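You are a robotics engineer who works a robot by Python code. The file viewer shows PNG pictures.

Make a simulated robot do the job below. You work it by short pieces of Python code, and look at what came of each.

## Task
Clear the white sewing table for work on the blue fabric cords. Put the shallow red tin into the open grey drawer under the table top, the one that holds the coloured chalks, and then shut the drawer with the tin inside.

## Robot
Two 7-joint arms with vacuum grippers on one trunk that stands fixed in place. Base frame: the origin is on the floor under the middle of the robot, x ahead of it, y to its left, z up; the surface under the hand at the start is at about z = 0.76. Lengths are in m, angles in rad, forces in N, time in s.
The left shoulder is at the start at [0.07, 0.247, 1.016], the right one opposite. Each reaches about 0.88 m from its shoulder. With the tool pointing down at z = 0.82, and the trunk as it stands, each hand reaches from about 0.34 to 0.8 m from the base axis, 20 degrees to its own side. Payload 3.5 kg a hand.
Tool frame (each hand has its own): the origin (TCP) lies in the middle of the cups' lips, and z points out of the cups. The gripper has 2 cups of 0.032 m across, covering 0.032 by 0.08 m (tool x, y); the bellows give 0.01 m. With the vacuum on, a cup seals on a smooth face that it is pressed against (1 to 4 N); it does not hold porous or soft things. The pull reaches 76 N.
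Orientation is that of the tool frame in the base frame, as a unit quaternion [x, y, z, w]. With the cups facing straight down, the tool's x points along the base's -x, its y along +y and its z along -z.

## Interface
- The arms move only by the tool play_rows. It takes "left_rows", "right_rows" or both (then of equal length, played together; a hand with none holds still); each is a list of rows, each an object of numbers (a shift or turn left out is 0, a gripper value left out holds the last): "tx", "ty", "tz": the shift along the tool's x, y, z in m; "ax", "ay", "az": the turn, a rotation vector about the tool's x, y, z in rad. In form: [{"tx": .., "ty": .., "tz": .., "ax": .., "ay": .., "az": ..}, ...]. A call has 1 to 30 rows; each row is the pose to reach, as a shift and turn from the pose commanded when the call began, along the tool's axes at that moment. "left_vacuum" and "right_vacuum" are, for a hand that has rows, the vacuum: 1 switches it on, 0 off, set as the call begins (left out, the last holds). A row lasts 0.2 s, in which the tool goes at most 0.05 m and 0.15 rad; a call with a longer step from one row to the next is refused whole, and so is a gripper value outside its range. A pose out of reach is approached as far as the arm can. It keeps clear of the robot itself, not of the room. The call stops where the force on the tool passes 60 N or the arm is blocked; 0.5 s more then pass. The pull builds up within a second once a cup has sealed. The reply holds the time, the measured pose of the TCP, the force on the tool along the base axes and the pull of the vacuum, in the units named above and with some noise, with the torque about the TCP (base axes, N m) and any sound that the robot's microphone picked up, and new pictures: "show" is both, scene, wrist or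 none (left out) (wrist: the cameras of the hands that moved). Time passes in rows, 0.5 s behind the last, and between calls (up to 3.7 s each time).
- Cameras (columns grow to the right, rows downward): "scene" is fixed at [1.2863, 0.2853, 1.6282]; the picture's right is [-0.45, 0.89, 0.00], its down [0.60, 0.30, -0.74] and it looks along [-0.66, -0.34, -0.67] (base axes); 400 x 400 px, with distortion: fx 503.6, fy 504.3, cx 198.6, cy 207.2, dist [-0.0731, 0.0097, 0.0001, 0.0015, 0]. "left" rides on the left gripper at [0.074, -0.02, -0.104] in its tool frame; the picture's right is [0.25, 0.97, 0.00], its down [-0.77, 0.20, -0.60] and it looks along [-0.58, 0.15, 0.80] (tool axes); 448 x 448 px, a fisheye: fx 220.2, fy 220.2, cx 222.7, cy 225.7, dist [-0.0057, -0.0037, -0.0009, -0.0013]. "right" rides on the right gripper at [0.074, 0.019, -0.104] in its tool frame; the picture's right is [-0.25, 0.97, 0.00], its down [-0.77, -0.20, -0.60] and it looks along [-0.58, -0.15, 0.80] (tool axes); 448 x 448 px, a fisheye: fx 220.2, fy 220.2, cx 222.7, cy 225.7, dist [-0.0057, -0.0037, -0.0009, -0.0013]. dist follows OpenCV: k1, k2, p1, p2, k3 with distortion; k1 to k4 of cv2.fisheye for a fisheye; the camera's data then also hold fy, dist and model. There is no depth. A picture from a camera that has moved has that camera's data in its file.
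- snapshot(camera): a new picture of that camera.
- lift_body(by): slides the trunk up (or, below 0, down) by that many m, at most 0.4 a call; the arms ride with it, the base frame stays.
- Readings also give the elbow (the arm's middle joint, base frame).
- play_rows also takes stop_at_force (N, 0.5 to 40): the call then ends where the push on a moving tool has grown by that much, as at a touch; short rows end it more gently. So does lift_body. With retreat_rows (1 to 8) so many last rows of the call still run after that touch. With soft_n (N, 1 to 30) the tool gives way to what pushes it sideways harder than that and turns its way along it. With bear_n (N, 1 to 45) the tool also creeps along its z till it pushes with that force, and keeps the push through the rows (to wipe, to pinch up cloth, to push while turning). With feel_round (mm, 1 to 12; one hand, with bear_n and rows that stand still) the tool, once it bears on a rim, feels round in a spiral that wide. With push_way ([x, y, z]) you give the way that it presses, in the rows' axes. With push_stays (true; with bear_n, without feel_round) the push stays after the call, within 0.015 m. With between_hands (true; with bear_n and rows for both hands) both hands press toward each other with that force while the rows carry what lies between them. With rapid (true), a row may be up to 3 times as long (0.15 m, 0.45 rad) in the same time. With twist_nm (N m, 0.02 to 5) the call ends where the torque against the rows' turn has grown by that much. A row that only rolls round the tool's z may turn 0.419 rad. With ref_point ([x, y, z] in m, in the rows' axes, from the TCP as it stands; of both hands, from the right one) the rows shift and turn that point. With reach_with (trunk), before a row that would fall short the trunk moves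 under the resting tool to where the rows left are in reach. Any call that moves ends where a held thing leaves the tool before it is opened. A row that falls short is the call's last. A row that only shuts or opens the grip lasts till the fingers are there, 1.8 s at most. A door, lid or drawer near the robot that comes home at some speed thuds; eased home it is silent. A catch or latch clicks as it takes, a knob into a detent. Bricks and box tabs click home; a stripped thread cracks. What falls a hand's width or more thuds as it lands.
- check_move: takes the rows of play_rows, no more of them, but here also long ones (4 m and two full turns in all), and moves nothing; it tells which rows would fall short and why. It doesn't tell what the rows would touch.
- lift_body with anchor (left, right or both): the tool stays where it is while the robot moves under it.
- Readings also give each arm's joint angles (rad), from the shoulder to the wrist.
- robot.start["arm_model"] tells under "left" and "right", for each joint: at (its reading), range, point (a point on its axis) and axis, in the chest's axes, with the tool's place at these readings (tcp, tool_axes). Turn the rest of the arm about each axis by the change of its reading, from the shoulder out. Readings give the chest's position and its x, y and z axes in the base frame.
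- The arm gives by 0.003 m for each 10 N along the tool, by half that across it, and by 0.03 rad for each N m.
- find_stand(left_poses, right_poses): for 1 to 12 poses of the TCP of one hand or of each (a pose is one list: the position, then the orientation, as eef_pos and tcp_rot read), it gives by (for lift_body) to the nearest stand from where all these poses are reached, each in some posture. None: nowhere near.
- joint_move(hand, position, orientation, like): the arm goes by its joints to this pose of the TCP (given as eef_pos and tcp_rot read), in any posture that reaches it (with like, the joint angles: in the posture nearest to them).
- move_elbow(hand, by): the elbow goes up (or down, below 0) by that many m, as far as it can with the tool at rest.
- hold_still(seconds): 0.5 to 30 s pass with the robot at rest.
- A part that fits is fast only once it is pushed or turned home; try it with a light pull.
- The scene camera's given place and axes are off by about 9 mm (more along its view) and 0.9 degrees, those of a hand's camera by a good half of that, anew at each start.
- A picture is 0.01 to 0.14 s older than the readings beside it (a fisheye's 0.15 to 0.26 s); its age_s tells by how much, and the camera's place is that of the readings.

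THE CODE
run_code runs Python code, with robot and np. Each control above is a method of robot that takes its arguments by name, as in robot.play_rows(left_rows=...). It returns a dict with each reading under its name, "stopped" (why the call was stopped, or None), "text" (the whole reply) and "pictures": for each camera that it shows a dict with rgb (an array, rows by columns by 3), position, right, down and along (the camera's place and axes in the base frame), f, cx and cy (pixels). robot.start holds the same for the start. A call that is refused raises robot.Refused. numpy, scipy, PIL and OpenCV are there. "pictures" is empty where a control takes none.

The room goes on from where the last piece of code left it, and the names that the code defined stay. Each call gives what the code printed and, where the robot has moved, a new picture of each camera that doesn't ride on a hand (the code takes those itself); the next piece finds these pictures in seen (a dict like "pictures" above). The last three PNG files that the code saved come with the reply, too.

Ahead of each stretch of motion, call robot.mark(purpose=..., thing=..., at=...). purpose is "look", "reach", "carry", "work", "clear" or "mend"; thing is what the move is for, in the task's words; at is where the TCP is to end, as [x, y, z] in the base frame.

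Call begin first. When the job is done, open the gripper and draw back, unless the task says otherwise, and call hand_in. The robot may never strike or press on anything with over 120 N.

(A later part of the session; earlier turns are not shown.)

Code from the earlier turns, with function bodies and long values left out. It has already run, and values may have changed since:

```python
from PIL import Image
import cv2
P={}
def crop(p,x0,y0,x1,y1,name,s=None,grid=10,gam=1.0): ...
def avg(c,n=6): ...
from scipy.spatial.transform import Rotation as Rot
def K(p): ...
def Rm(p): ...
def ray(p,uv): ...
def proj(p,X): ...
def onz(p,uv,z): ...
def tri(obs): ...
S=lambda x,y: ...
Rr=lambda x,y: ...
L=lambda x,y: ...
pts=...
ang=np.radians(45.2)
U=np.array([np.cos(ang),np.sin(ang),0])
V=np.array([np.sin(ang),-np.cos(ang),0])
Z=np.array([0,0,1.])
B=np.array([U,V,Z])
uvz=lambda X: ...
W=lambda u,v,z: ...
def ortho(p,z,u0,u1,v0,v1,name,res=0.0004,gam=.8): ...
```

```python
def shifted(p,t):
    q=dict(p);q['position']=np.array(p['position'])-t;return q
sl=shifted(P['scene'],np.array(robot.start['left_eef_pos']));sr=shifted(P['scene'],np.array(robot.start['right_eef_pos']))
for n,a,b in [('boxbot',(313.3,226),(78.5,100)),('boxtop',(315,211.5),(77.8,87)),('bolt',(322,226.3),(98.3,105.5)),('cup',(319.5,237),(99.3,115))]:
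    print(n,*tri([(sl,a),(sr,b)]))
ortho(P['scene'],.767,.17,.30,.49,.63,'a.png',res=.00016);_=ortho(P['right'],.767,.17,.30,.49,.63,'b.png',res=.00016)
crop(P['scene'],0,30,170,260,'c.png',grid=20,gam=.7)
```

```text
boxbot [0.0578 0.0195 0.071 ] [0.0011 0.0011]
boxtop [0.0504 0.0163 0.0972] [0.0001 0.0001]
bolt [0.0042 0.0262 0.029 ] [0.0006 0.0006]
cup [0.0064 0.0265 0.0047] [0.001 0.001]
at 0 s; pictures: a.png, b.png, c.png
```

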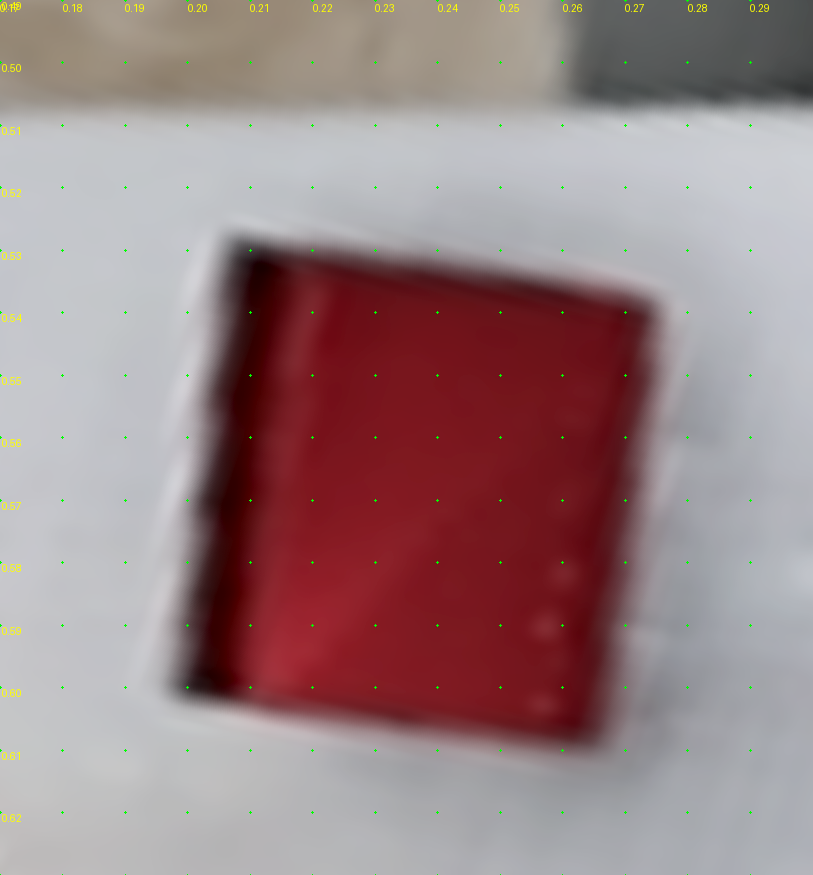

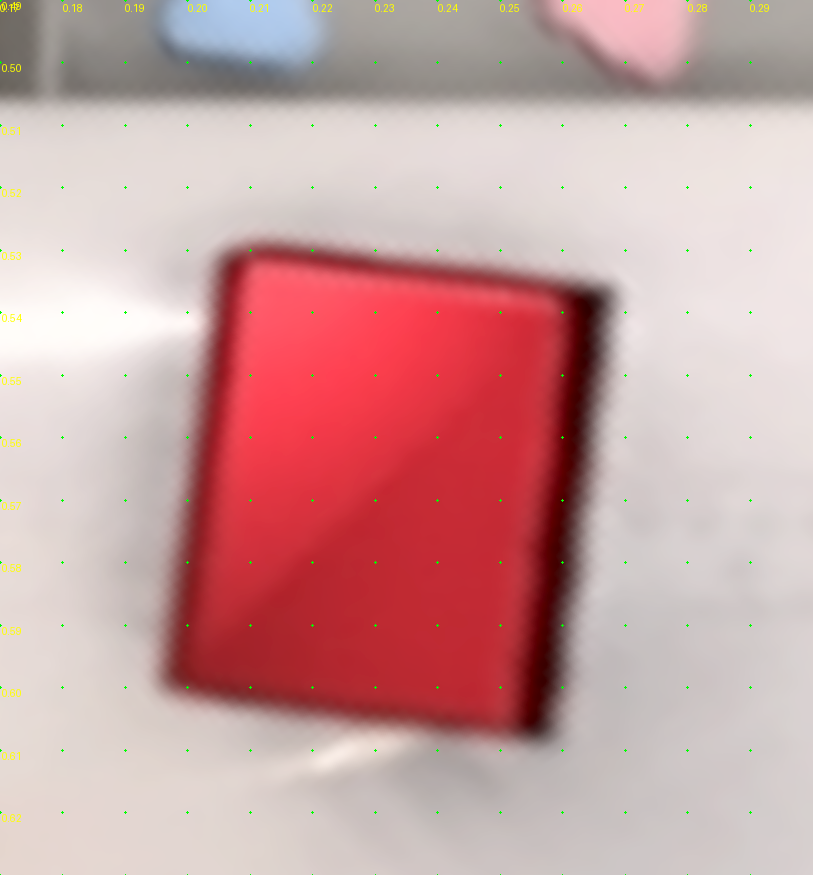

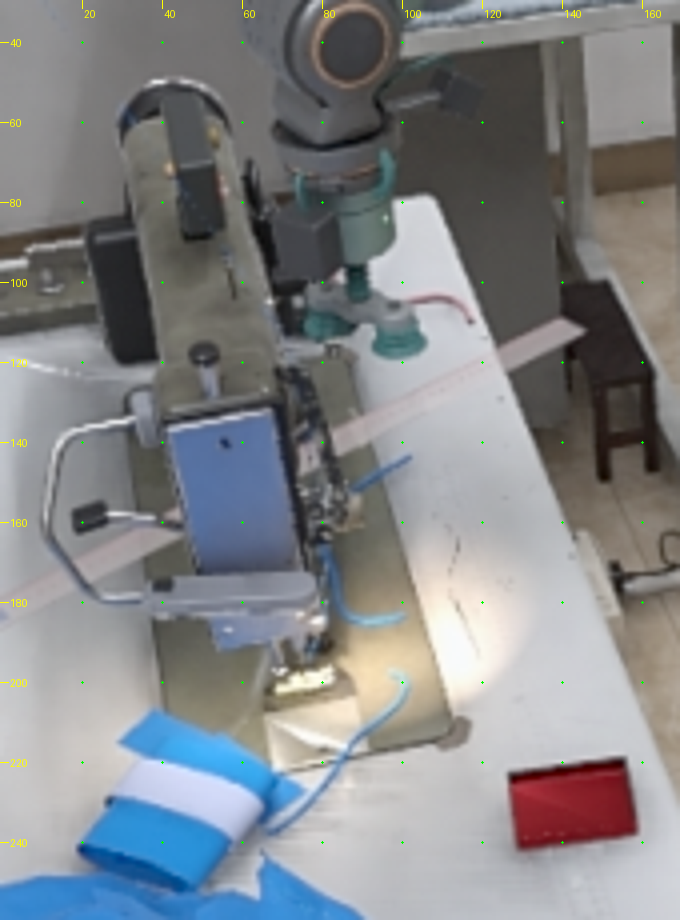

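```python
from scipy.spatial.transform import Slerp
from scipy.interpolate import CubicSpline
from PIL import ImageDraw
R0=Rot.from_quat([0,1,0,0])
cmd={h:(np.array(robot.start[h+'_eef_pos']),Rot.from_quat(robot.start[h+'_tcp_rot'])) for h in ['left','right']}
def yawR(d): return Rot.from_euler('z',d,degrees=True)*R0
def torows(h,poses,base=None):
    p0,r0=base or cmd[h]; rows=[]
    for p,r in poses:
        t=r0.inv().apply(p-p0);a=(r0.inv()*r).as_rotvec()
        rows.append(dict(zip(['tx','ty','tz','ax','ay','az'],map(float,[*t,*a]))))
    return rows
def bez(pts,s):
    pts=[np.array(p,float) for p in pts]
    while len(pts)>1: pts=[a*(1-s)+b*s for a,b in zip(pts[:-1],pts[1:])]
    return pts[0]
def path(h,ctrl,r1,n,rs=(0,1),base=None):
    p0,r0=base or cmd[h]; sl=Slerp([0,1],Rot.concatenate([r0,r1])); out=[]
    for i in range(1,n+1):
        t=i/n;s=t*t*(3-2*t); q=np.clip((t-rs[0])/(rs[1]-rs[0]),0,1);q=q*q*(3-2*q)
        out.append((bez([p0]+list(ctrl),s),sl(q)))
    return out
def steps(h,poses,base=None):
    a=[base or cmd[h]]+poses
    return max(np.linalg.norm(x[0]-y[0]) for x,y in zip(a,a[1:])),max((x[1].inv()*y[1]).magnitude() for x,y in zip(a,a[1:]))
def play(**kw):
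    ps={h:kw.pop(h) for h in ['left','right'] if h in kw}
    r=robot.play_rows(**{h+'_rows':torows(h,p) for h,p in ps.items()},**kw)
    for h,p in ps.items():
        cmd[h]=p[-1] if not r['stopped'] else (np.array(r[h+'_eef_pos']),Rot.from_quat(r[h+'_tcp_rot']))
        print(h,'uvz',uvz(r[h+'_eef_pos']),'F uvz',uvz(r[h+'_force']))
    print(r['text']); return r
def overlay(p,lines,name,box=None):
    x0,y0,x1,y1=box or (0,0,p['rgb'].shape[1],p['rgb'].shape[0]); s=max(1,int(1000/max(x1-x0,y1-y0)))
    I=Image.fromarray(p['rgb'][y0:y1,x0:x1]).resize(((x1-x0)*s,(y1-y0)*s),Image.BICUBIC);d=ImageDraw.Draw(I)
    for l in lines:
        l=np.array(l);l=np.concatenate([np.linspace(a,b,6) for a,b in zip(l[:-1],l[1:])])
        d.line([tuple(q) for q in (proj(p,l)-[x0,y0]+.5)*s],fill=(255,255,0))
    I.save(name)
th=np.linspace(0,2*np.pi,40)
def cups(pos,rot): return [pos+rot.apply(np.c_[.016*np.cos(th),y+.016*np.sin(th),0*th]) for y in (-.024,.024)]
overlay(P['right'],cups(*cmd['right']),'a.png',(140,170,310,290))
hover=W(.236,.530,.825);Rp=yawR(38)
pp=path('right',[W(.19,.53,1.0),W(.236,.53,.93)],Rp,1)
pp=path('right',[W(.20,.535,.99),hover],Rp,13);print(steps('right',pp))
print(robot.check_move(right_rows=torows('right',pp))['text'])
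Rd=yawR(-44.8)
print(robot.check_move(right_rows=torows('right',[(hover,Rp),(W(.236,.53,.757),Rp),(hover,Rp),(W(.34,.447,.79),Rd),(W(.34,.447,.66),Rd)]))['text'])
```

```text
(np.float64(0.03138919572485869), 0.07637503608863669)
every row is in reach
every row is in reach
at 0 s; pictures: scene, a.png
```

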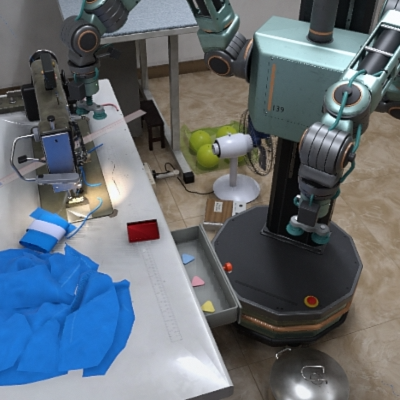

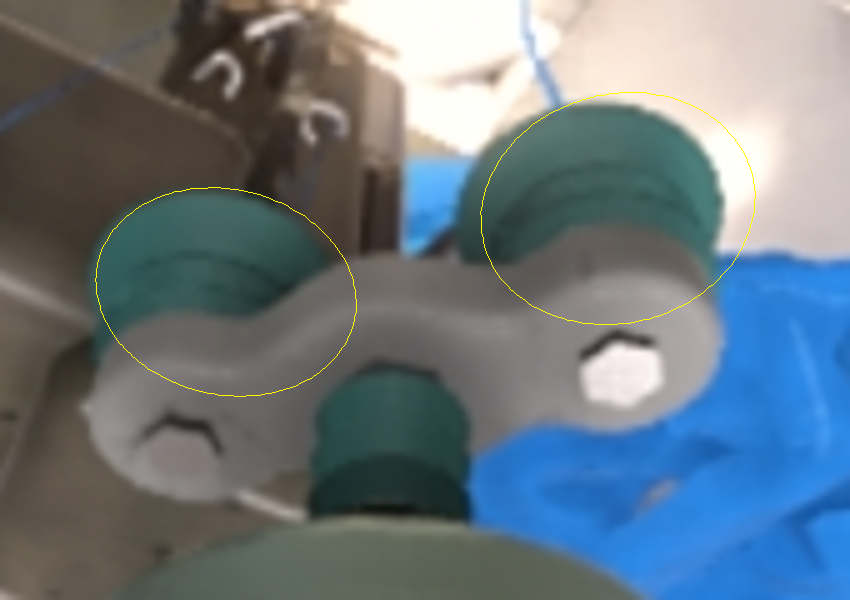

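```python
TILT=Rot.from_euler('x',-3,degrees=True)
Rp=yawR(38)*TILT
hover=W(.236,.530,.805)
robot.mark(purpose='reach',thing='shallow red tin',at=W(.236,.530,.757).tolist())
pp=path('right',[W(.20,.535,.99),W(.236,.53,.88),hover],Rp,14);print(steps('right',pp))
r=play(right=pp)
H=avg('right');HS=avg('scene')
Image.fromarray(H['rgb']).resize((896,896),Image.BICUBIC).save('a.png')
_=ortho(H,.767,.17,.30,.49,.63,'b.png',res=.00016)
_=ortho(H,.660,.16,.54,.36,.64,'c.png')
```

```text
(np.float64(0.034243378434847635), 0.07078793495556449)
right uvz [0.2349 0.5304 0.8051] F uvz [ 0.5662 -0.1394  0.6   ]
time: 3.2
left_eef_pos: [0.6138, 0.1636, 0.9796]
left_tcp_rot: [0.0, 1.0, 0.0, 0.0]
left_force: [0.7, 0.1, 0.1]
left_moment: [-0.04, -0.01, -0.02]
left_pull: 0.1
left_joint angles: [2.515, -0.082, 0.138, 1.389, 0.035, -1.121, 0.129]
left_elbow: [0.3029, 0.2151, 1.2849]
right_eef_pos: [0.5419, -0.2071, 0.8051]
right_tcp_rot: [-0.324, 0.946, 0.023, -0.01]
right_force: [0.3, 0.5, 0.6]
right_moment: [0.03, -0.01, -0.02]
right_pull: 0.1
right_joint angles: [2.384, -0.009, 0.089, 1.794, 0.017, -0.623, -0.599]
right_elbow: [0.3385, -0.2425, 1.2565]
right joints allow a turn about the tool's z of: [4.014, -2.618]
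trunk travel left (down, up): [-0.512, 0.328]
chest position: [-0.0001, 0.0004, 1.0159]
chest axes: [[1.0, 0.0, -0.0001], [0.0, 1.0, 0.0], [0.0001, 0.0, 1.0]]
at 3 s; pictures: scene, a.png, b.png, c.png
```

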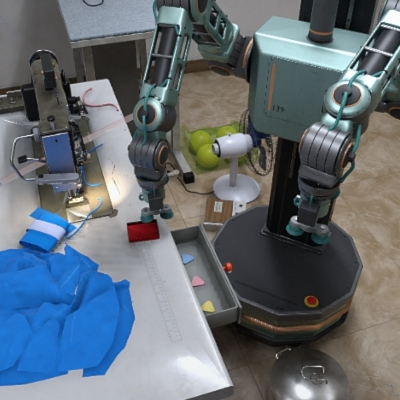

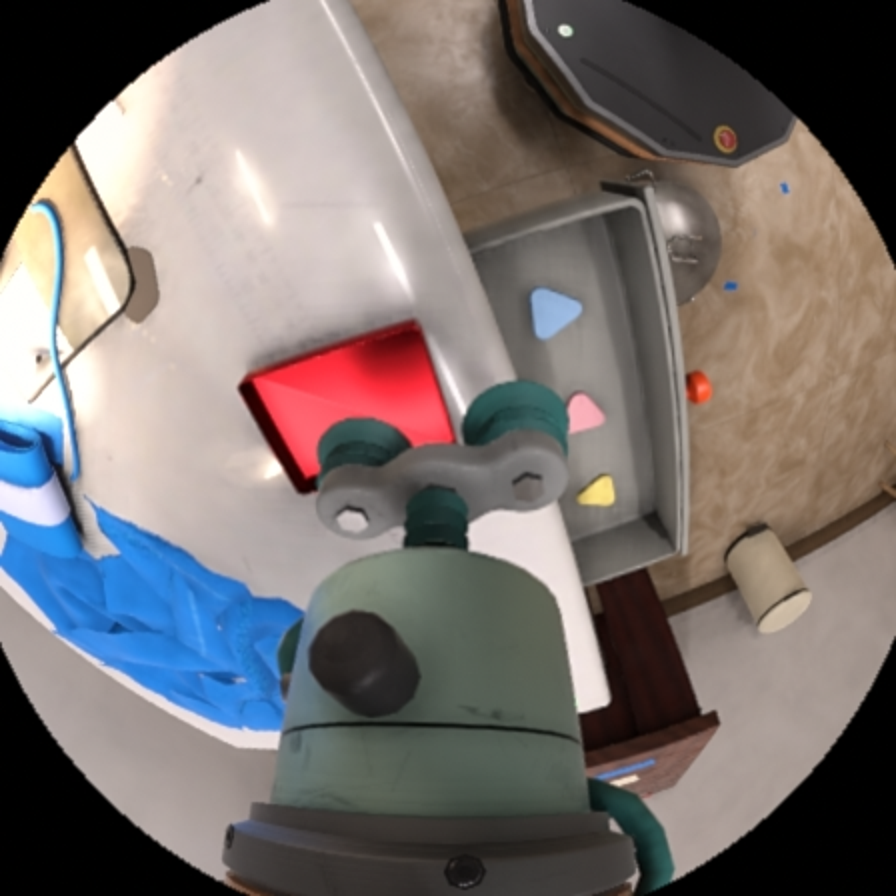

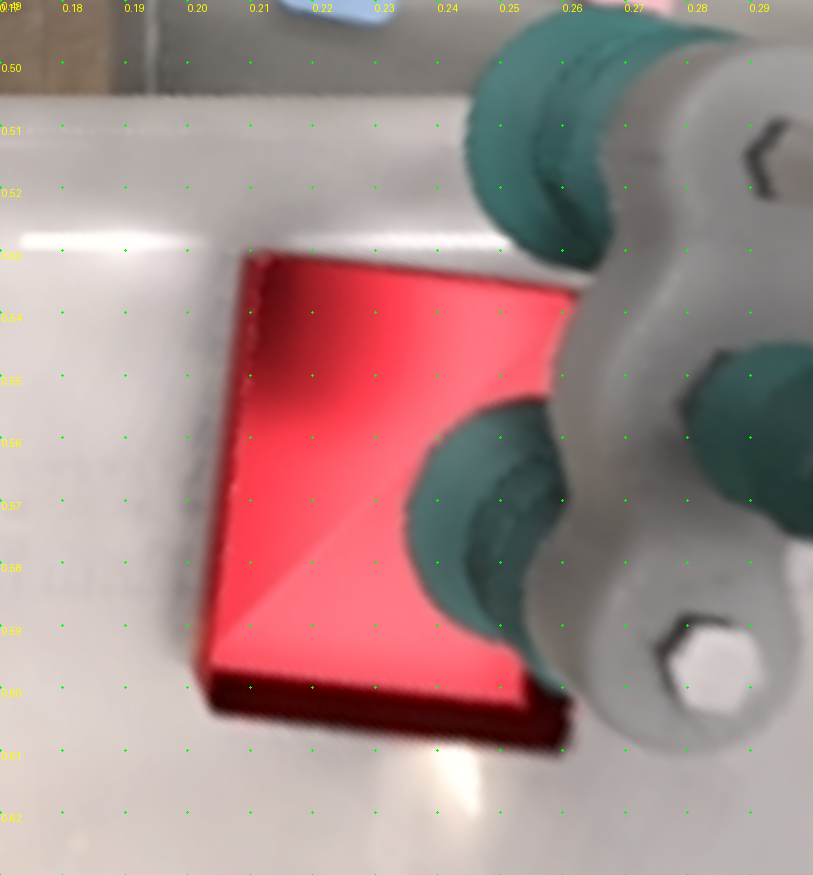

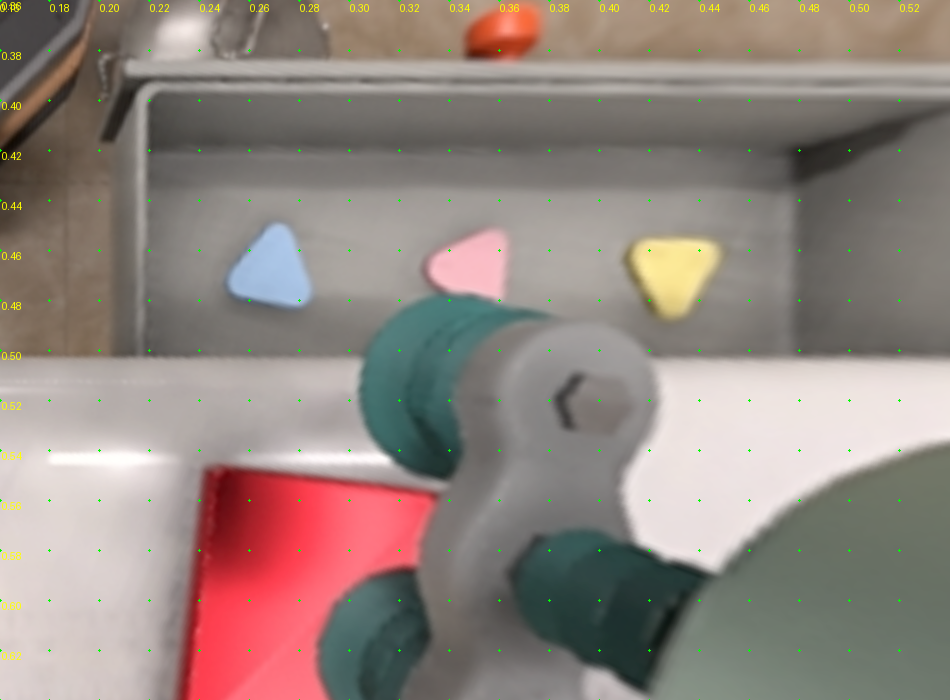

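```python
print(crop(H,110,150,300,280,'a.png',grid=10,gam=.8))
print(crop(H,220,80,370,300,'b.png',grid=10,gam=.8))
print(crop(HS,120,185,185,250,'c.png',grid=5,gam=.7))
print(H['position'],r['right_tcp_rot'])
```

```text
5
4
15
[ 0.4771 -0.2414  0.9109] [-0.324, 0.946, 0.023, -0.01]
at 3 s; pictures: a.png, b.png, c.png
```

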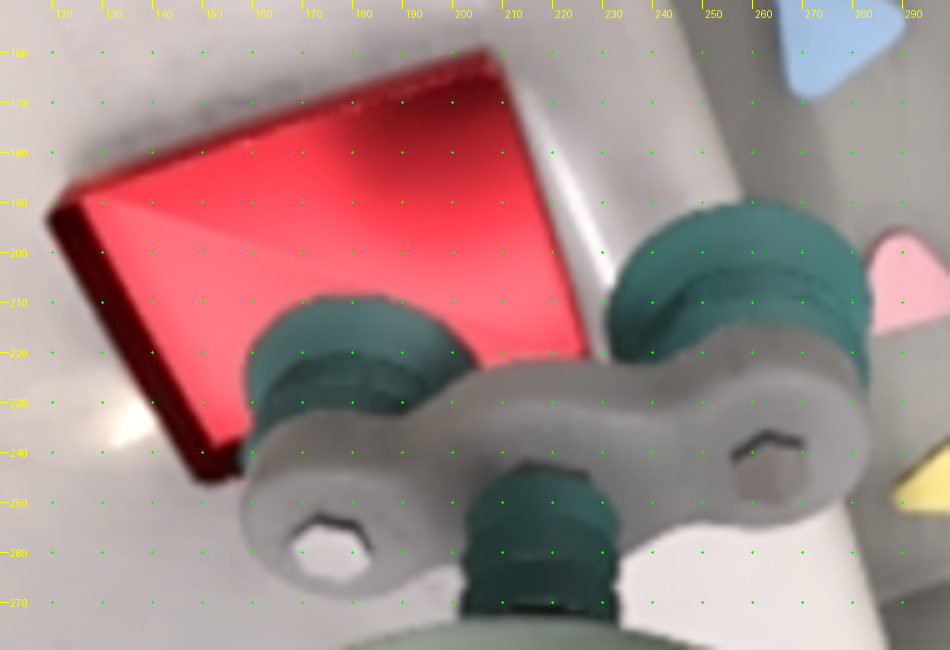

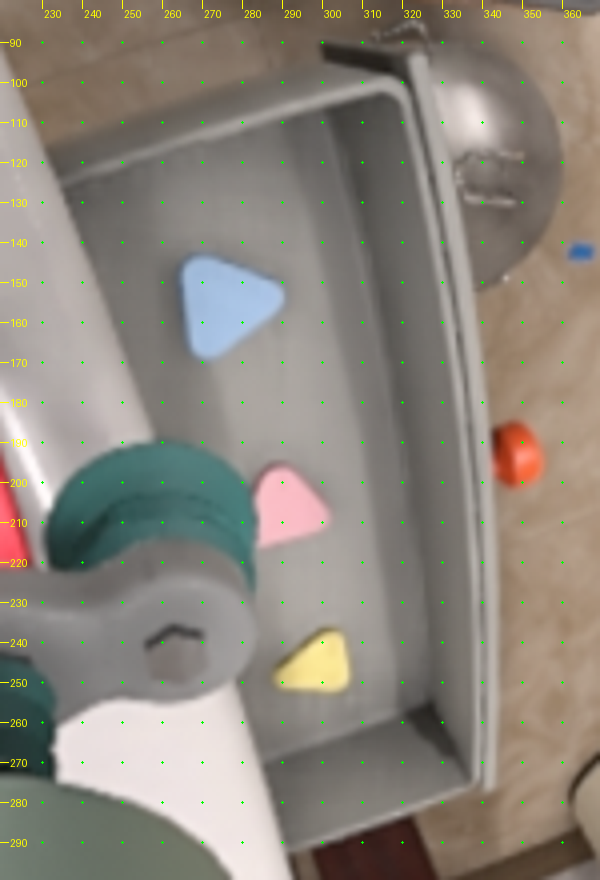

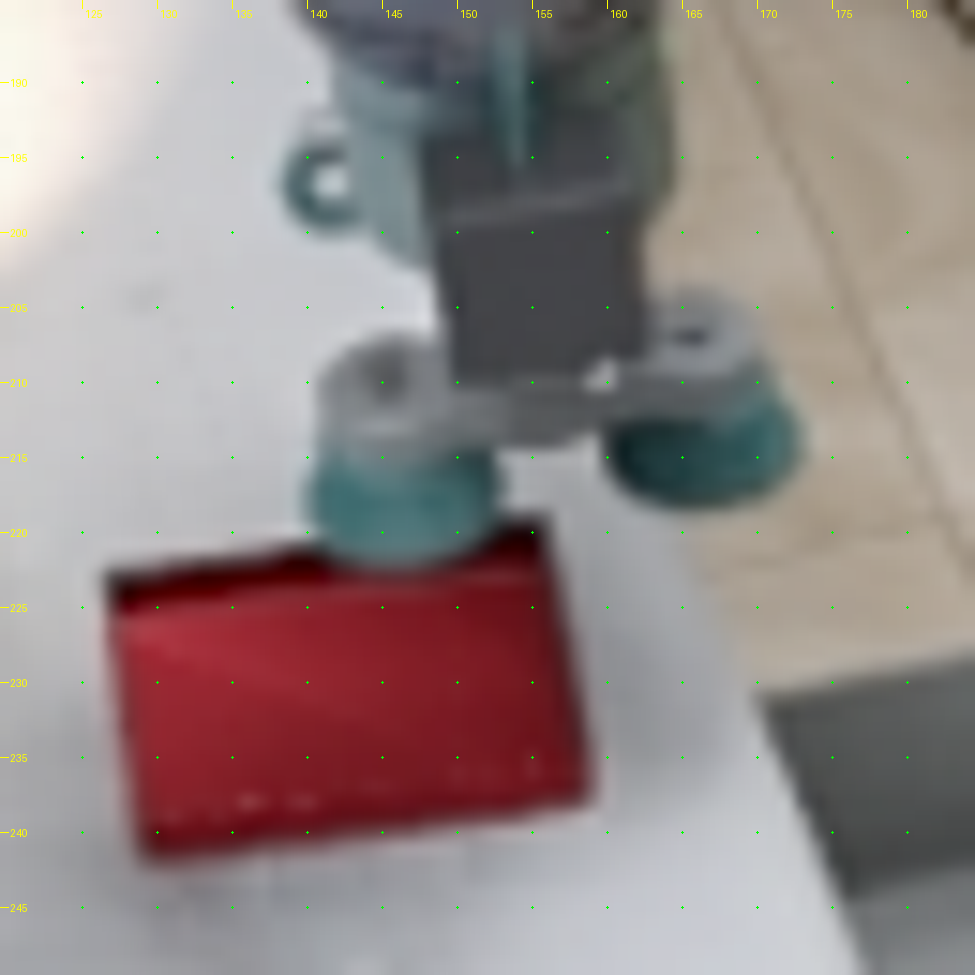

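```python
from scipy.optimize import least_squares
def corr(p,x):
    q=dict(p);M=Rm(p);q['position']=np.array(p['position'])+M@x[:3]
    M2=M@Rot.from_rotvec(x[3:6]).as_matrix();q['right'],q['down'],q['along']=M2.T;return q
poseH=(np.array(r['right_eef_pos']),Rot.from_quat(r['right_tcp_rot']))
pose0={h:(np.array(robot.start[h+'_eef_pos']),R0) for h in ['left','right']}
Ha=lambda x,y:(110+x/5-.5,150+y/5-.5)
Hb=lambda x,y:(220+x/4-.5,80+y/4-.5)
Sc=lambda x,y:(120+x/15-.5,185+y/15-.5)
Lc=lambda x,y:(80+x/3-.5,170+y/3-.5)
Rb=lambda x,y:(298+x/16-.5,125+y/16-.5)
views={'scene':(P['scene'],0),'left':(P['left'],1),'right':(P['right'],2),'H':(H,2),'HS':(HS,0)}
def edgepts(p,c,r0,angs):
    im=p['rgb'].astype(np.float32);out=[]
    for a in np.radians(angs):
        t=np.arange(r0[0],r0[1],.1,dtype=np.float32);xs=(c[0]+t*np.cos(a)).astype(np.float32);ys=(c[1]-t*np.sin(a)).astype(np.float32)
        v=cv2.remap(im,xs[None],ys[None],cv2.INTER_LINEAR)[0][:,0]
        g=v[15:]-v[:-15];i=np.argmax(g)+7;out.append((xs[i],ys[i]))
    return out
cupobs=[('H',poseH,-.024,edgepts(H,Ha(360,390),(14,30),range(30,181,15))),
('H',poseH,.024,edgepts(H,Ha(742,315),(18,32),range(15,181,15))),
('left',pose0['left'],-.024,edgepts(P['left'],Lc(290,130),(20,33),range(0,166,15))),
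('left',pose0['left'],.024,edgepts(P['left'],Lc(528,172),(15,30),[0,15,30,45,60,120,135,150])),
('HS',poseH,-.024,edgepts(HS,Sc(405,497),(3,9),[170,185,200,0])),
('HS',poseH,.024,edgepts(HS,Sc(703,440),(3,9),range(200,380,20)))]
pts2={k:dict(v) for k,v in pts.items() if not k.startswith('tin') and k!='tablecorner'}
pts2['blue']['H']=Hb(223,301);pts2['yellow']['H']=Hb(319,667);pts2['knob']['H']=Hb(519,455)
pts2['dr_in_near']['H']=Hb(477,783);pts2['fr_near_top']['H']=Hb(489,790);pts2['fr_far_top']['H']=Hb(416,54)
pts2['tape1']=dict(H=(784.5/2-.5,188/2-.5),left=(731*.448-.5,51.5*.448-.5))
pts2['tape2']=dict(H=(731/2-.5,286/2-.5),left=(692*.448-.5,167*.448-.5),right=(853.5*.448-.5,135*.448-.5))
names=list(pts2);X0=np.array([tri([(views[c][0],uv) for c,uv in pts2[k].items()])[0] for k in names])
def tinpts(t):
    u,v,a,l,w,zb,zt=t;e1=np.cos(a)*U+np.sin(a)*V;e2=-np.sin(a)*U+np.cos(a)*V;c=W(u,v,0)
    d={}
    for n,(i,j) in dict(A=(-1,-1),B=(-1,1),C=(1,1),D=(1,-1)).items():
        d[n]=c+i*w/2*e1+j*l/2*e2+zt*Z;d[n.lower()]=c+i*w/2*e1+j*l/2*e2+zb*Z
    return d
tinobs=[('H','A',Ha(503,69)),('H','a',Ha(486,46)),('H','B',Ha(45,216)),('H','b',Ha(70,187)),('H','C',Ha(201,488)),
('HS','A',Sc(549,512)),('HS','B',Sc(103,571)),('HS','c',Sc(140,868)),('HS','d',Sc(599,805)),
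('right','D',Rb(857,457)),('right','C',Rb(420,880)),('right','a',Rb(528,82)),('right','b',Rb(78,535))]
tinedge=[('H','A','D',Ha(590,350)),('H','A','D',Ha(550,212))]
def res(x):
    cs=x[:18].reshape(3,6);t=x[18:25];X=x[25:].reshape(-1,3)
    Vw={k:corr(p,cs[i]) for k,(p,i) in views.items()};out=[]
    out+=list(cs[0]/([.006]*3+[.01]*3))+list(cs[1]/([.003]*3+[.006]*3))+list(cs[2]/([.003]*3+[.006]*3))
    for k,Xk in zip(names,X):
        for c,uv in pts2[k].items(): out+=list((proj(Vw[c],Xk)[0]-uv)/.5)
    T=tinpts(t)
    for c,n,uv in tinobs: out+=list((proj(Vw[c],T[n])[0]-uv)/.6)
    for c,n,m,uv in tinedge:
        o,d=ray(Vw[c],uv);nn=np.cross(T[n]-o,T[m]-o);out.append(nn@d/np.linalg.norm(nn)*220/.5)
    for c,(pos,rot),y,es in cupobs:
        for uv in es:
            o,d=ray(Vw[c],uv);o=rot.inv().apply(o-pos);d=rot.inv().apply(d);q=o+d*(-.0005-o[2])/d[2]
            out.append((np.hypot(q[0],q[1]-y)-.016)/(.0015 if c=='HS' else .0005))
    return np.array(out)
sol=least_squares(res,np.r_[np.zeros(18),[.232,.568,.11,.073,.06,.756,.768],X0.ravel()],loss='soft_l1',x_scale=.01)
cs=sol.x[:18].reshape(3,6);tin=sol.x[18:25];print(cs,tin,np.degrees(tin[2]),np.sqrt(np.mean(sol.fun**2)),np.abs(sol.fun).max())
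for k,Xk in zip(names,sol.x[25:].reshape(-1,3)): print(k,uvz(Xk))
T=tinpts(tin);print({k:uvz(v) for k,v in T.items()})
Hc=corr(H,cs[2])
for uv in [Hb(0,58),Hb(62,190),Hb(153,440),Hb(237,685),Hb(290,852),(300,335)]: print('edge',uvz(onz(Hc,uv,.752)))
overlay(Hc,cups(*poseH)+[[T[k] for k in 'ABCDA'],[T[k] for k in 'abcda']],'a.png',(110,150,300,280))
overlay(corr(HS,cs[0]),cups(*poseH)+[[T[k] for k in 'ABCDA'],[T[k] for k in 'abcda']],'b.png',(120,185,185,250))
```

```text
[[-0.0026  0.0004  0.0011  0.002   0.0032  0.002 ]
 [ 0.0042  0.0028  0.      0.0001 -0.0061 -0.0014]
 [ 0.0041 -0.002  -0.0056 -0.0079 -0.0065 -0.0016]] [0.2339 0.5662 0.1245 0.0738 0.0576 0.7614 0.7718] 7.132701277078205 0.7192945972099423 5.255719886064583
blue [0.2653 0.4653 0.6643]
pink [0.3465 0.4647 0.6648]
yellow [0.4276 0.4653 0.6649]
knob [0.3421 0.3819 0.6863]
dr_in_far [0.2074 0.4149 0.7119]
dr_in_near [0.4794 0.4145 0.7113]
fr_near_top [0.4858 0.4092 0.7129]
fr_far_top [0.1995 0.4073 0.7123]
tape1 [ 0.3962 -0.3505 -0.009 ]
tape2 [ 0.6225 -0.1157 -0.0049]
{'A': array([0.2099, 0.526 , 0.7718]), 'a': array([0.2099, 0.526 , 0.7614]), 'B': array([0.2008, 0.5992, 0.7718]), 'b': array([0.2008, 0.5992, 0.7614]), 'C': array([0.2579, 0.6063, 0.7718]), 'c': array([0.2579, 0.6063, 0.7614]), 'D': array([0.267 , 0.5332, 0.7718]), 'd': array([0.267 , 0.5332, 0.7614])}
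edge [0.1696 0.5015 0.752 ]
edge [0.1969 0.5005 0.752 ]
edge [0.2534 0.5015 0.752 ]
edge [0.3309 0.5012 0.752 ]
edge [0.4166 0.5002 0.752 ]
edge [0.5772 0.5059 0.752 ]
at 3 s; pictures: a.png, b.png
```

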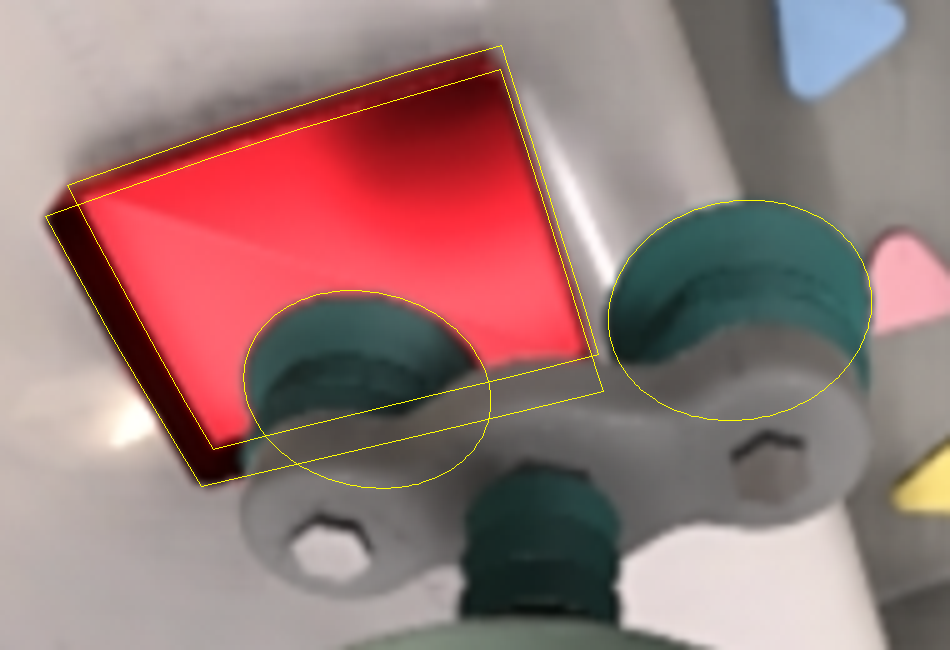

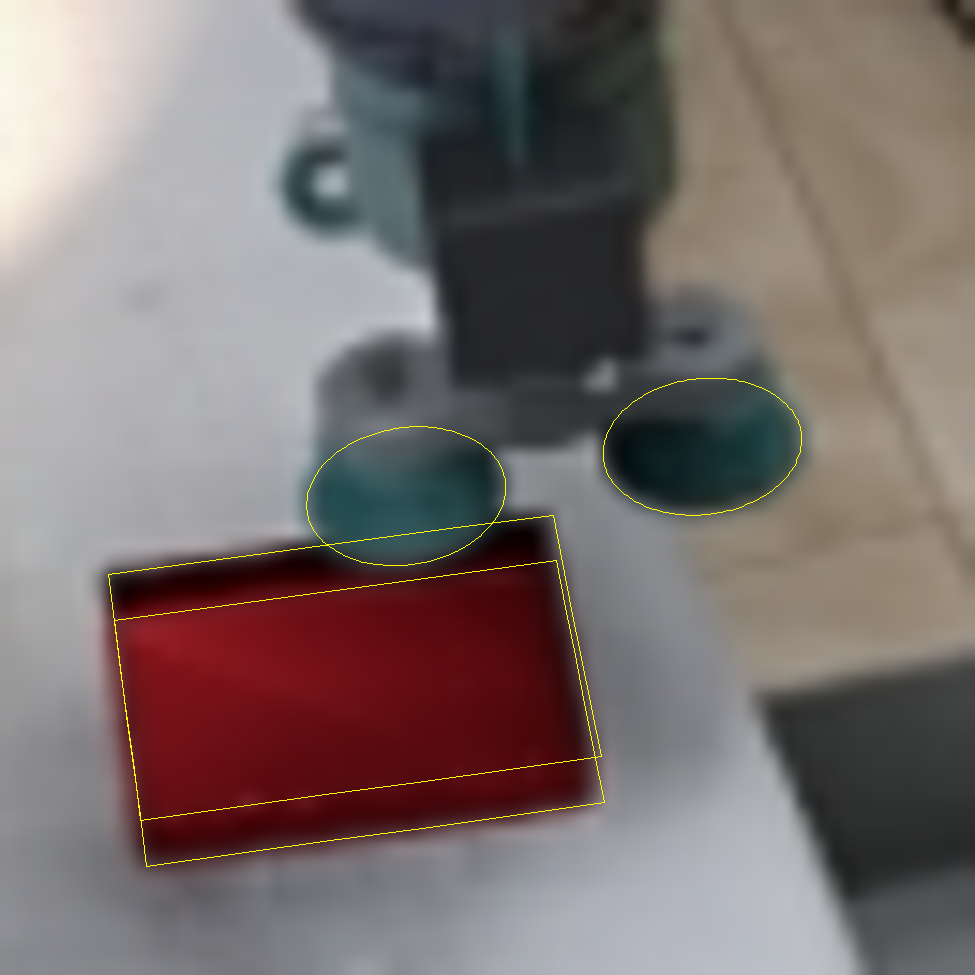

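```python
a=tin[2];e1=np.cos(a)*U+np.sin(a)*V;e2=-np.sin(a)*U+np.cos(a)*V
TILT=Rot.from_euler('x',-3,degrees=True)*Rot.from_euler('y',-3.5,degrees=True)
Rp=yawR(38.1)*TILT
cup=W(tin[0],tin[1],.7615)-.0063*e1+(-.0369+.023)*e2
g=cup+Rp.apply([0,.024,0]);print(uvz(g))
robot.mark(purpose='reach',thing='shallow red tin',at=g.tolist())
p0,r0=cmd['right'];sl=Slerp([0,1],Rot.concatenate([r0,Rp]));pp=[]
for i in range(1,8):
    s=min(1,i/5);q=p0*(1-s)+g*s;q[2]=p0[2]+(g[2]+.007-p0[2])*i/7;pp.append((q,sl(s)))
for d in np.arange(.005,-.0091,-.002): pp.append((g+d*Z,Rp))
r=play(right=pp,right_vacuum=1,stop_at_force=3)
G=avg('right',3);crop(G,70,110,330,330,'a.png',grid=20)
```

```text
[0.2323 0.5278 0.7628]
right uvz [0.2324 0.5291 0.766 ] F uvz [0.0695 0.3538 3.3   ]
time: 6.2
left_eef_pos: [0.6136, 0.1636, 0.9796]
left_tcp_rot: [0.0, 1.0, 0.0, 0.0]
left_force: [0.2, 0.3, 0.0]
left_moment: [-0.04, 0.0, 0.0]
left_pull: 0.2
left_joint angles: [2.515, -0.082, 0.138, 1.389, 0.035, -1.121, 0.129]
left_elbow: [0.3029, 0.2151, 1.2849]
right_eef_pos: [0.5392, -0.2079, 0.766]
right_tcp_rot: [-0.325, 0.945, 0.034, 0.019]
right_force: [0.3, -0.2, 3.3]
right_moment: [-0.03, -0.04, 0.02]
right_pull: 0.0
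right_joint angles: [2.314, 0.017, 0.082, 1.834, -0.005, -0.464, -0.618]
right_elbow: [0.3541, -0.2473, 1.2376]
right joints allow a turn about the tool's z of: [4.014, -2.618]
trunk travel left (down, up): [-0.512, 0.328]
chest position: [-0.0003, 0.0005, 1.0159]
chest axes: [[1.0, 0.0, 0.0001], [0.0, 1.0, -0.0001], [-0.0001, 0.0001, 1.0]]
stopped in row 12 (right hand): the force on the tool changed by as much as was asked; the commanded pose now lies on the row's line, as far along as the tool got
at 6 s; pictures: scene, a.png
```

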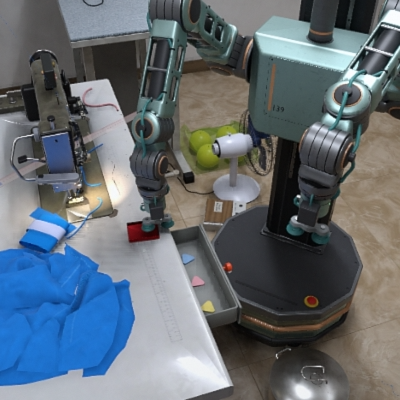

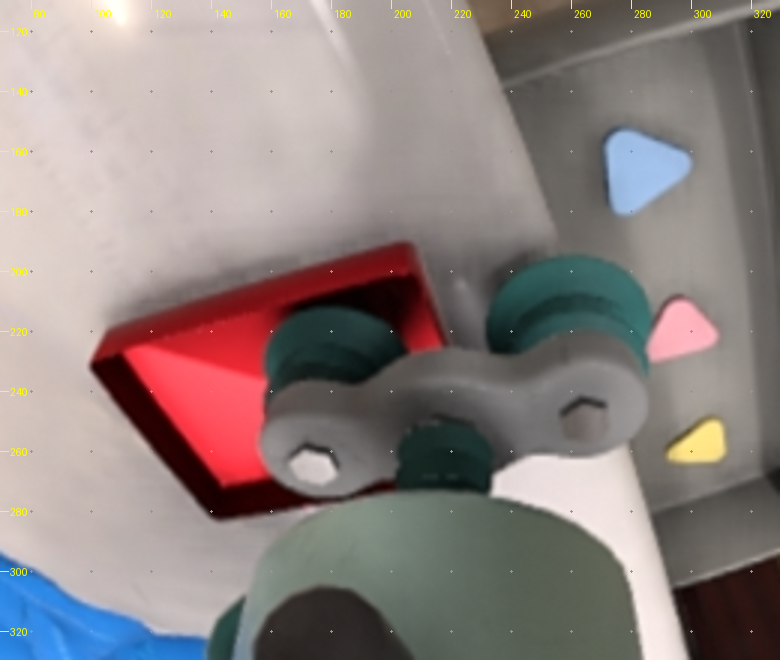

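```python
r=robot.hold_still(seconds=0.6);print(r['text'])
G=avg('right',3);GS=avg('scene',4)
poseG=(np.array(r['right_eef_pos']),Rot.from_quat(r['right_tcp_rot']))
print(poseG[1].inv().apply(G['position']-poseG[0]))
overlay(corr(G,cs[2]),cups(*poseG)+[[T[k] for k in 'ABCDA'],[T[k] for k in 'abcda']],'a.png',(90,170,300,300))
overlay(corr(GS,cs[0]),cups(*poseG),'b.png',(120,185,185,250))
```

```text
time: 6.8
left_eef_pos: [0.6137, 0.1636, 0.9797]
left_tcp_rot: [0.0, 1.0, 0.0, 0.0]
left_force: [0.4, 0.4, 0.5]
left_mean force: [0.04, -0.3, 0.16]
left_moment: [0.0, 0.0, 0.04]
left_pull: 0.1
left_joint angles: [2.515, -0.082, 0.138, 1.389, 0.035, -1.121, 0.129]
left_elbow: [0.3029, 0.2151, 1.2849]
right_eef_pos: [0.5392, -0.2079, 0.766]
right_tcp_rot: [-0.325, 0.945, 0.034, 0.019]
right_force: [-0.1, -0.7, 2.9]
right_mean force: [-0.15, 0.48, 2.39]
right_moment: [-0.02, -0.02, 0.0]
right_pull: 0.1
right_joint angles: [2.314, 0.017, 0.082, 1.834, -0.005, -0.464, -0.618]
right_elbow: [0.3541, -0.2473, 1.2376]
trunk travel left (down, up): [-0.512, 0.328]
chest position: [-0.0002, 0.0005, 1.0159]
chest axes: [[1.0, 0.0, 0.0001], [0.0, 1.0, -0.0001], [-0.0001, 0.0001, 1.0]]
[ 0.0745  0.0194 -0.1049]
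at 7 s; pictures: scene, a.png, b.png
```

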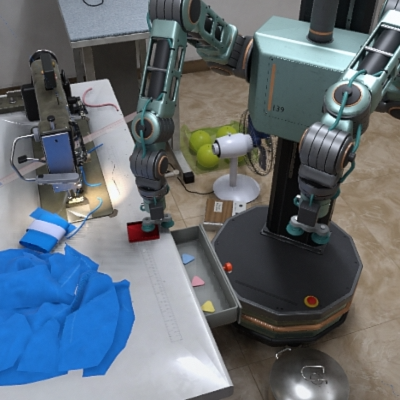

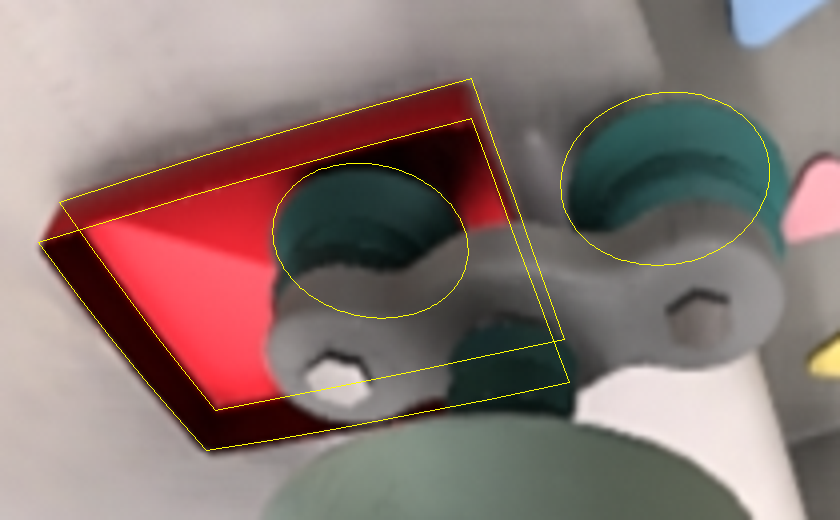

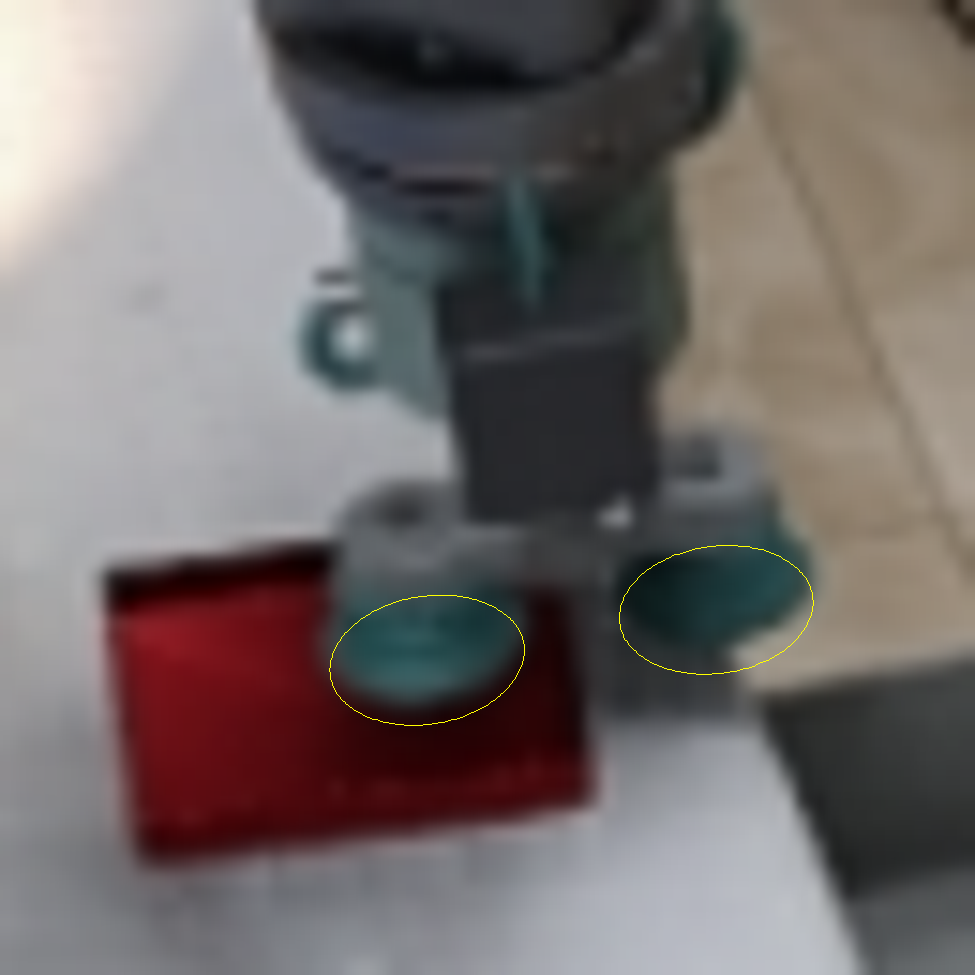

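```python
s=robot.snapshot(camera='right');print(s.keys());print(s['text'])
def meanread(h='right',n=40):
    ss=[robot.snapshot(camera=h) for i in range(n)]
    return {k:(np.mean([q[h+'_'+k] for q in ss],0),np.std([q[h+'_'+k] for q in ss],0)) for k in ['force','moment','pull']},ss[-1]['time']
if 'right_moment' in s: print(meanread())
G=avg('right',6)
print(crop(G,90,170,300,300,'a.png',grid=10,gam=.6))
print(crop(GS,120,185,185,250,'b.png',grid=5,gam=.6))
```

```text
dict_keys(['stopped', 'text', 'taken', 'pictures'])
taken
4
15
at 7 s; pictures: a.png, b.png
```

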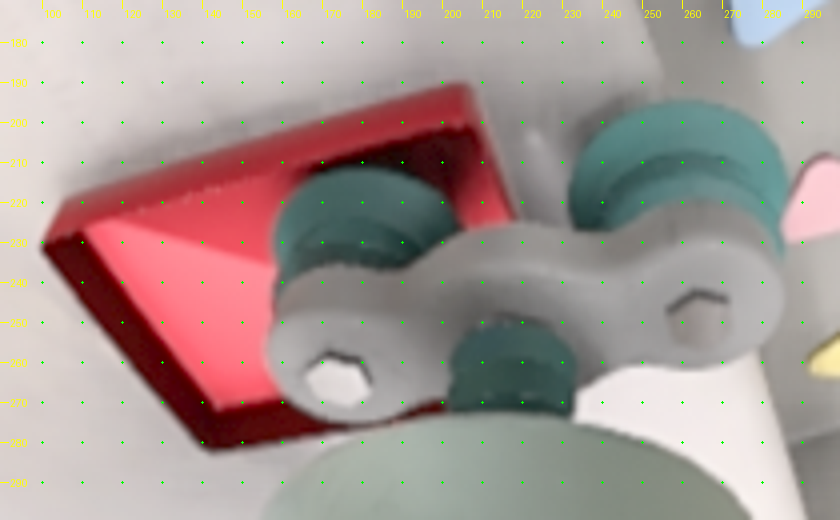

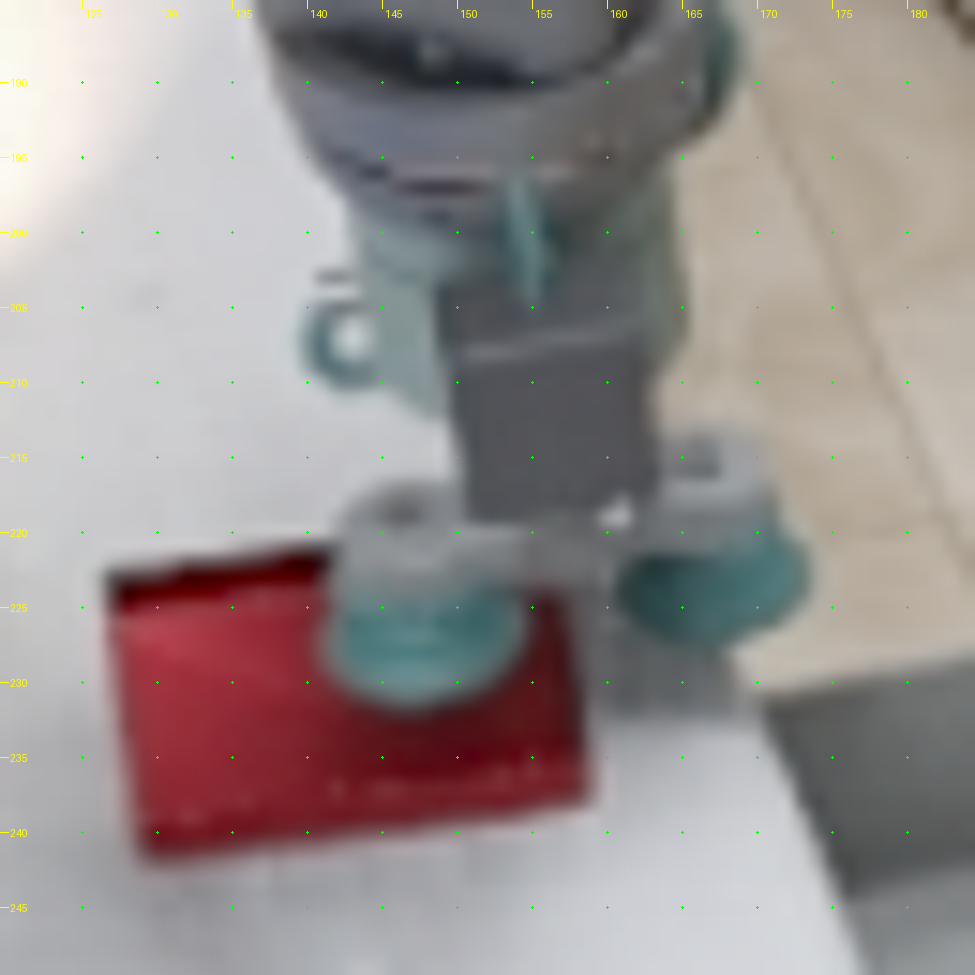

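```python
Ga=lambda x,y:(90+x/4-.5,170+y/4-.5)
views['G']=(G,2)
tinobs2=[('G','A',Ga(476,122)),('G','a',Ga(468,82)),('G','B',Ga(40,246)),('G','b',Ga(63,198)),('G','C',Ga(205,453))]
tinobs=tinobs[:13]+tinobs2;tinedge=tinedge[:2]+[('G','A','D',Ga(516,218)),('G','C','D',Ga(340,430))]
pts2['blue']['G']=(70+641/3-.5,110+169/3-.5);pts2['yellow']['G']=(70+703/3-.5,110+446/3-.5)
sol=least_squares(res,sol.x,loss='soft_l1',x_scale=.01)
cs=sol.x[:18].reshape(3,6);tin=sol.x[18:25];T=tinpts(tin);print(cs,tin,np.sqrt(np.mean(sol.fun**2)))
Gc=corr(G,cs[2]);Hc=corr(H,cs[2])
def barfit(p,pose,cm,cp,bolts=None):
    es=[(-.024,edgepts(p,cm,(14,30),range(120,181,10))+cm_extra),(.024,edgepts(p,cp,(18,34),range(15,181,15)))]
    def f(x):
        rot=pose[1]*Rot.from_rotvec([x[1],x[2],0]);pos=pose[0]+pose[1].apply([0,0,-x[0]-.02])+rot.apply([0,0,.02]);out=[]
        for y,e in es:
            for uv in e:
                o,d=ray(p,uv);o=rot.inv().apply(o-pos);d=rot.inv().apply(d);q=o+d*(-.0005-o[2])/d[2];out.append((np.hypot(q[0],q[1]-y)-.016)/.0005)
        return np.r_[out,x[1]/.1,x[2]/.1]
    s=least_squares(f,[0,0,0],loss='soft_l1',x_scale=[.001,.02,.02]);return s.x,np.sqrt(np.mean(s.fun**2))
cm_extra=[Ga(360,167),Ga(420,185),Ga(455,218)]
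print(barfit(Gc,poseG,Ga(370,245),Ga(680,195)))
cm_extra=[Ha(350,293),Ha(420,312),Ha(470,355)]
print(barfit(Hc,poseH,Ha(360,390),Ha(742,315)))
def intool(p,pose,uv,z=None,x=None):
    o,d=ray(p,uv);o=pose[1].inv().apply(o-pose[0]);d=pose[1].inv().apply(d)
    return o+d*((z-o[2])/d[2] if z is not None else (x-o[0])/d[0])
for p,po,uv in [(Hc,poseH,Ha(331,552)),(Gc,poseG,Ga(338,383)),(Hc,poseH,Ha(768,431)),(Gc,poseG,Ga(698,289))]: print(intool(p,po,uv,x=0))
print('inner floor corner C',uvz(tri([(Hc,Ha(213,447)),(Gc,Ga(217,410)),(corr(P['right'],cs[2]),Rb(398,835))])[0]))
for z in [.760,.762,.764,.766]: print(z,uvz(onz(Gc,Ga(217,410),z)),uvz(onz(Gc,Ga(476,122),z+.01)))
print({k:uvz(v) for k,v in T.items()})
```

```text
[[-0.0027  0.001   0.002   0.0027  0.0033 -0.0002]
 [ 0.0042  0.0028  0.      0.0009 -0.0056 -0.0015]
 [ 0.0038 -0.0021 -0.0055 -0.0086 -0.0044 -0.0018]] [0.234  0.5659 0.1266 0.0736 0.0572 0.7612 0.7723] 0.8254966143935267
(array([ 0.0013, -0.0344,  0.0241]), np.float64(2.0643341017945))
(array([-0.0001,  0.0104, -0.0124]), np.float64(0.369769070148344))
[ 0.     -0.0239 -0.0271]
[ 0.     -0.024  -0.0295]
[ 0.      0.0242 -0.021 ]
[ 0.      0.0254 -0.024 ]
inner floor corner C [0.256  0.6038 0.764 ]
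0.76 [0.2594 0.6072 0.76  ] [0.2118 0.5262 0.77  ]
0.762 [0.2574 0.6053 0.762 ] [0.2106 0.5256 0.772 ]
0.764 [0.2555 0.6033 0.764 ] [0.2094 0.5251 0.774 ]
0.766 [0.2535 0.6014 0.766 ] [0.2082 0.5246 0.776 ]
{'A': array([0.2103, 0.5258, 0.7723]), 'a': array([0.2103, 0.5258, 0.7612]), 'B': array([0.201 , 0.5988, 0.7723]), 'b': array([0.201 , 0.5988, 0.7612]), 'C': array([0.2577, 0.606 , 0.7723]), 'c': array([0.2577, 0.606 , 0.7612]), 'D': array([0.267 , 0.533 , 0.7723]), 'd': array([0.267 , 0.533 , 0.7612])}
at 7 s; pictures: none, as the robot has not moved
```

```python
Rp=yawR(38.1)
g2=np.array([g[0],g[1],.7585])
robot.mark(purpose='reach',thing='shallow red tin',at=g2.tolist())
pp=path('right',[g2],Rp,4);pp+= [pp[-1]]*2
r=play(right=pp,right_vacuum=1,stop_at_force=5)
G=avg('right',4);crop(G,90,170,300,300,'a.png',grid=10,gam=.6)
```

```text
right uvz [0.2317 0.5265 0.7597] F uvz [ 0.6371 -0.2099  5.8   ]
time: 8.1
left_eef_pos: [0.6134, 0.1637, 0.9798]
left_tcp_rot: [0.0, 1.0, 0.0, 0.0]
left_force: [0.1, 0.3, 0.3]
left_mean force: [0.02, 0.22, 0.39]
left_moment: [0.03, -0.02, -0.01]
left_pull: 0.2
left_joint angles: [2.515, -0.082, 0.138, 1.389, 0.035, -1.121, 0.129]
left_elbow: [0.3029, 0.2151, 1.2849]
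right_eef_pos: [0.5368, -0.2066, 0.7597]
right_tcp_rot: [-0.325, 0.946, -0.001, 0.003]
right_force: [0.3, 0.6, 5.8]
right_mean force: [0.04, 0.15, 5.46]
right_moment: [0.01, -0.01, -0.03]
right_pull: 0.1
right_joint angles: [2.3, -0.044, 0.084, 1.822, 0.038, -0.471, -0.59]
right_elbow: [0.3565, -0.2323, 1.2305]
right joints allow a turn about the tool's z of: [4.014, -2.269]
trunk travel left (down, up): [-0.512, 0.328]
chest position: [-0.0006, 0.0007, 1.0156]
chest axes: [[1.0, 0.0, 0.0004], [0.0, 1.0, -0.0002], [-0.0004, 0.0002, 1.0]]
at 8 s; pictures: scene, a.png
```

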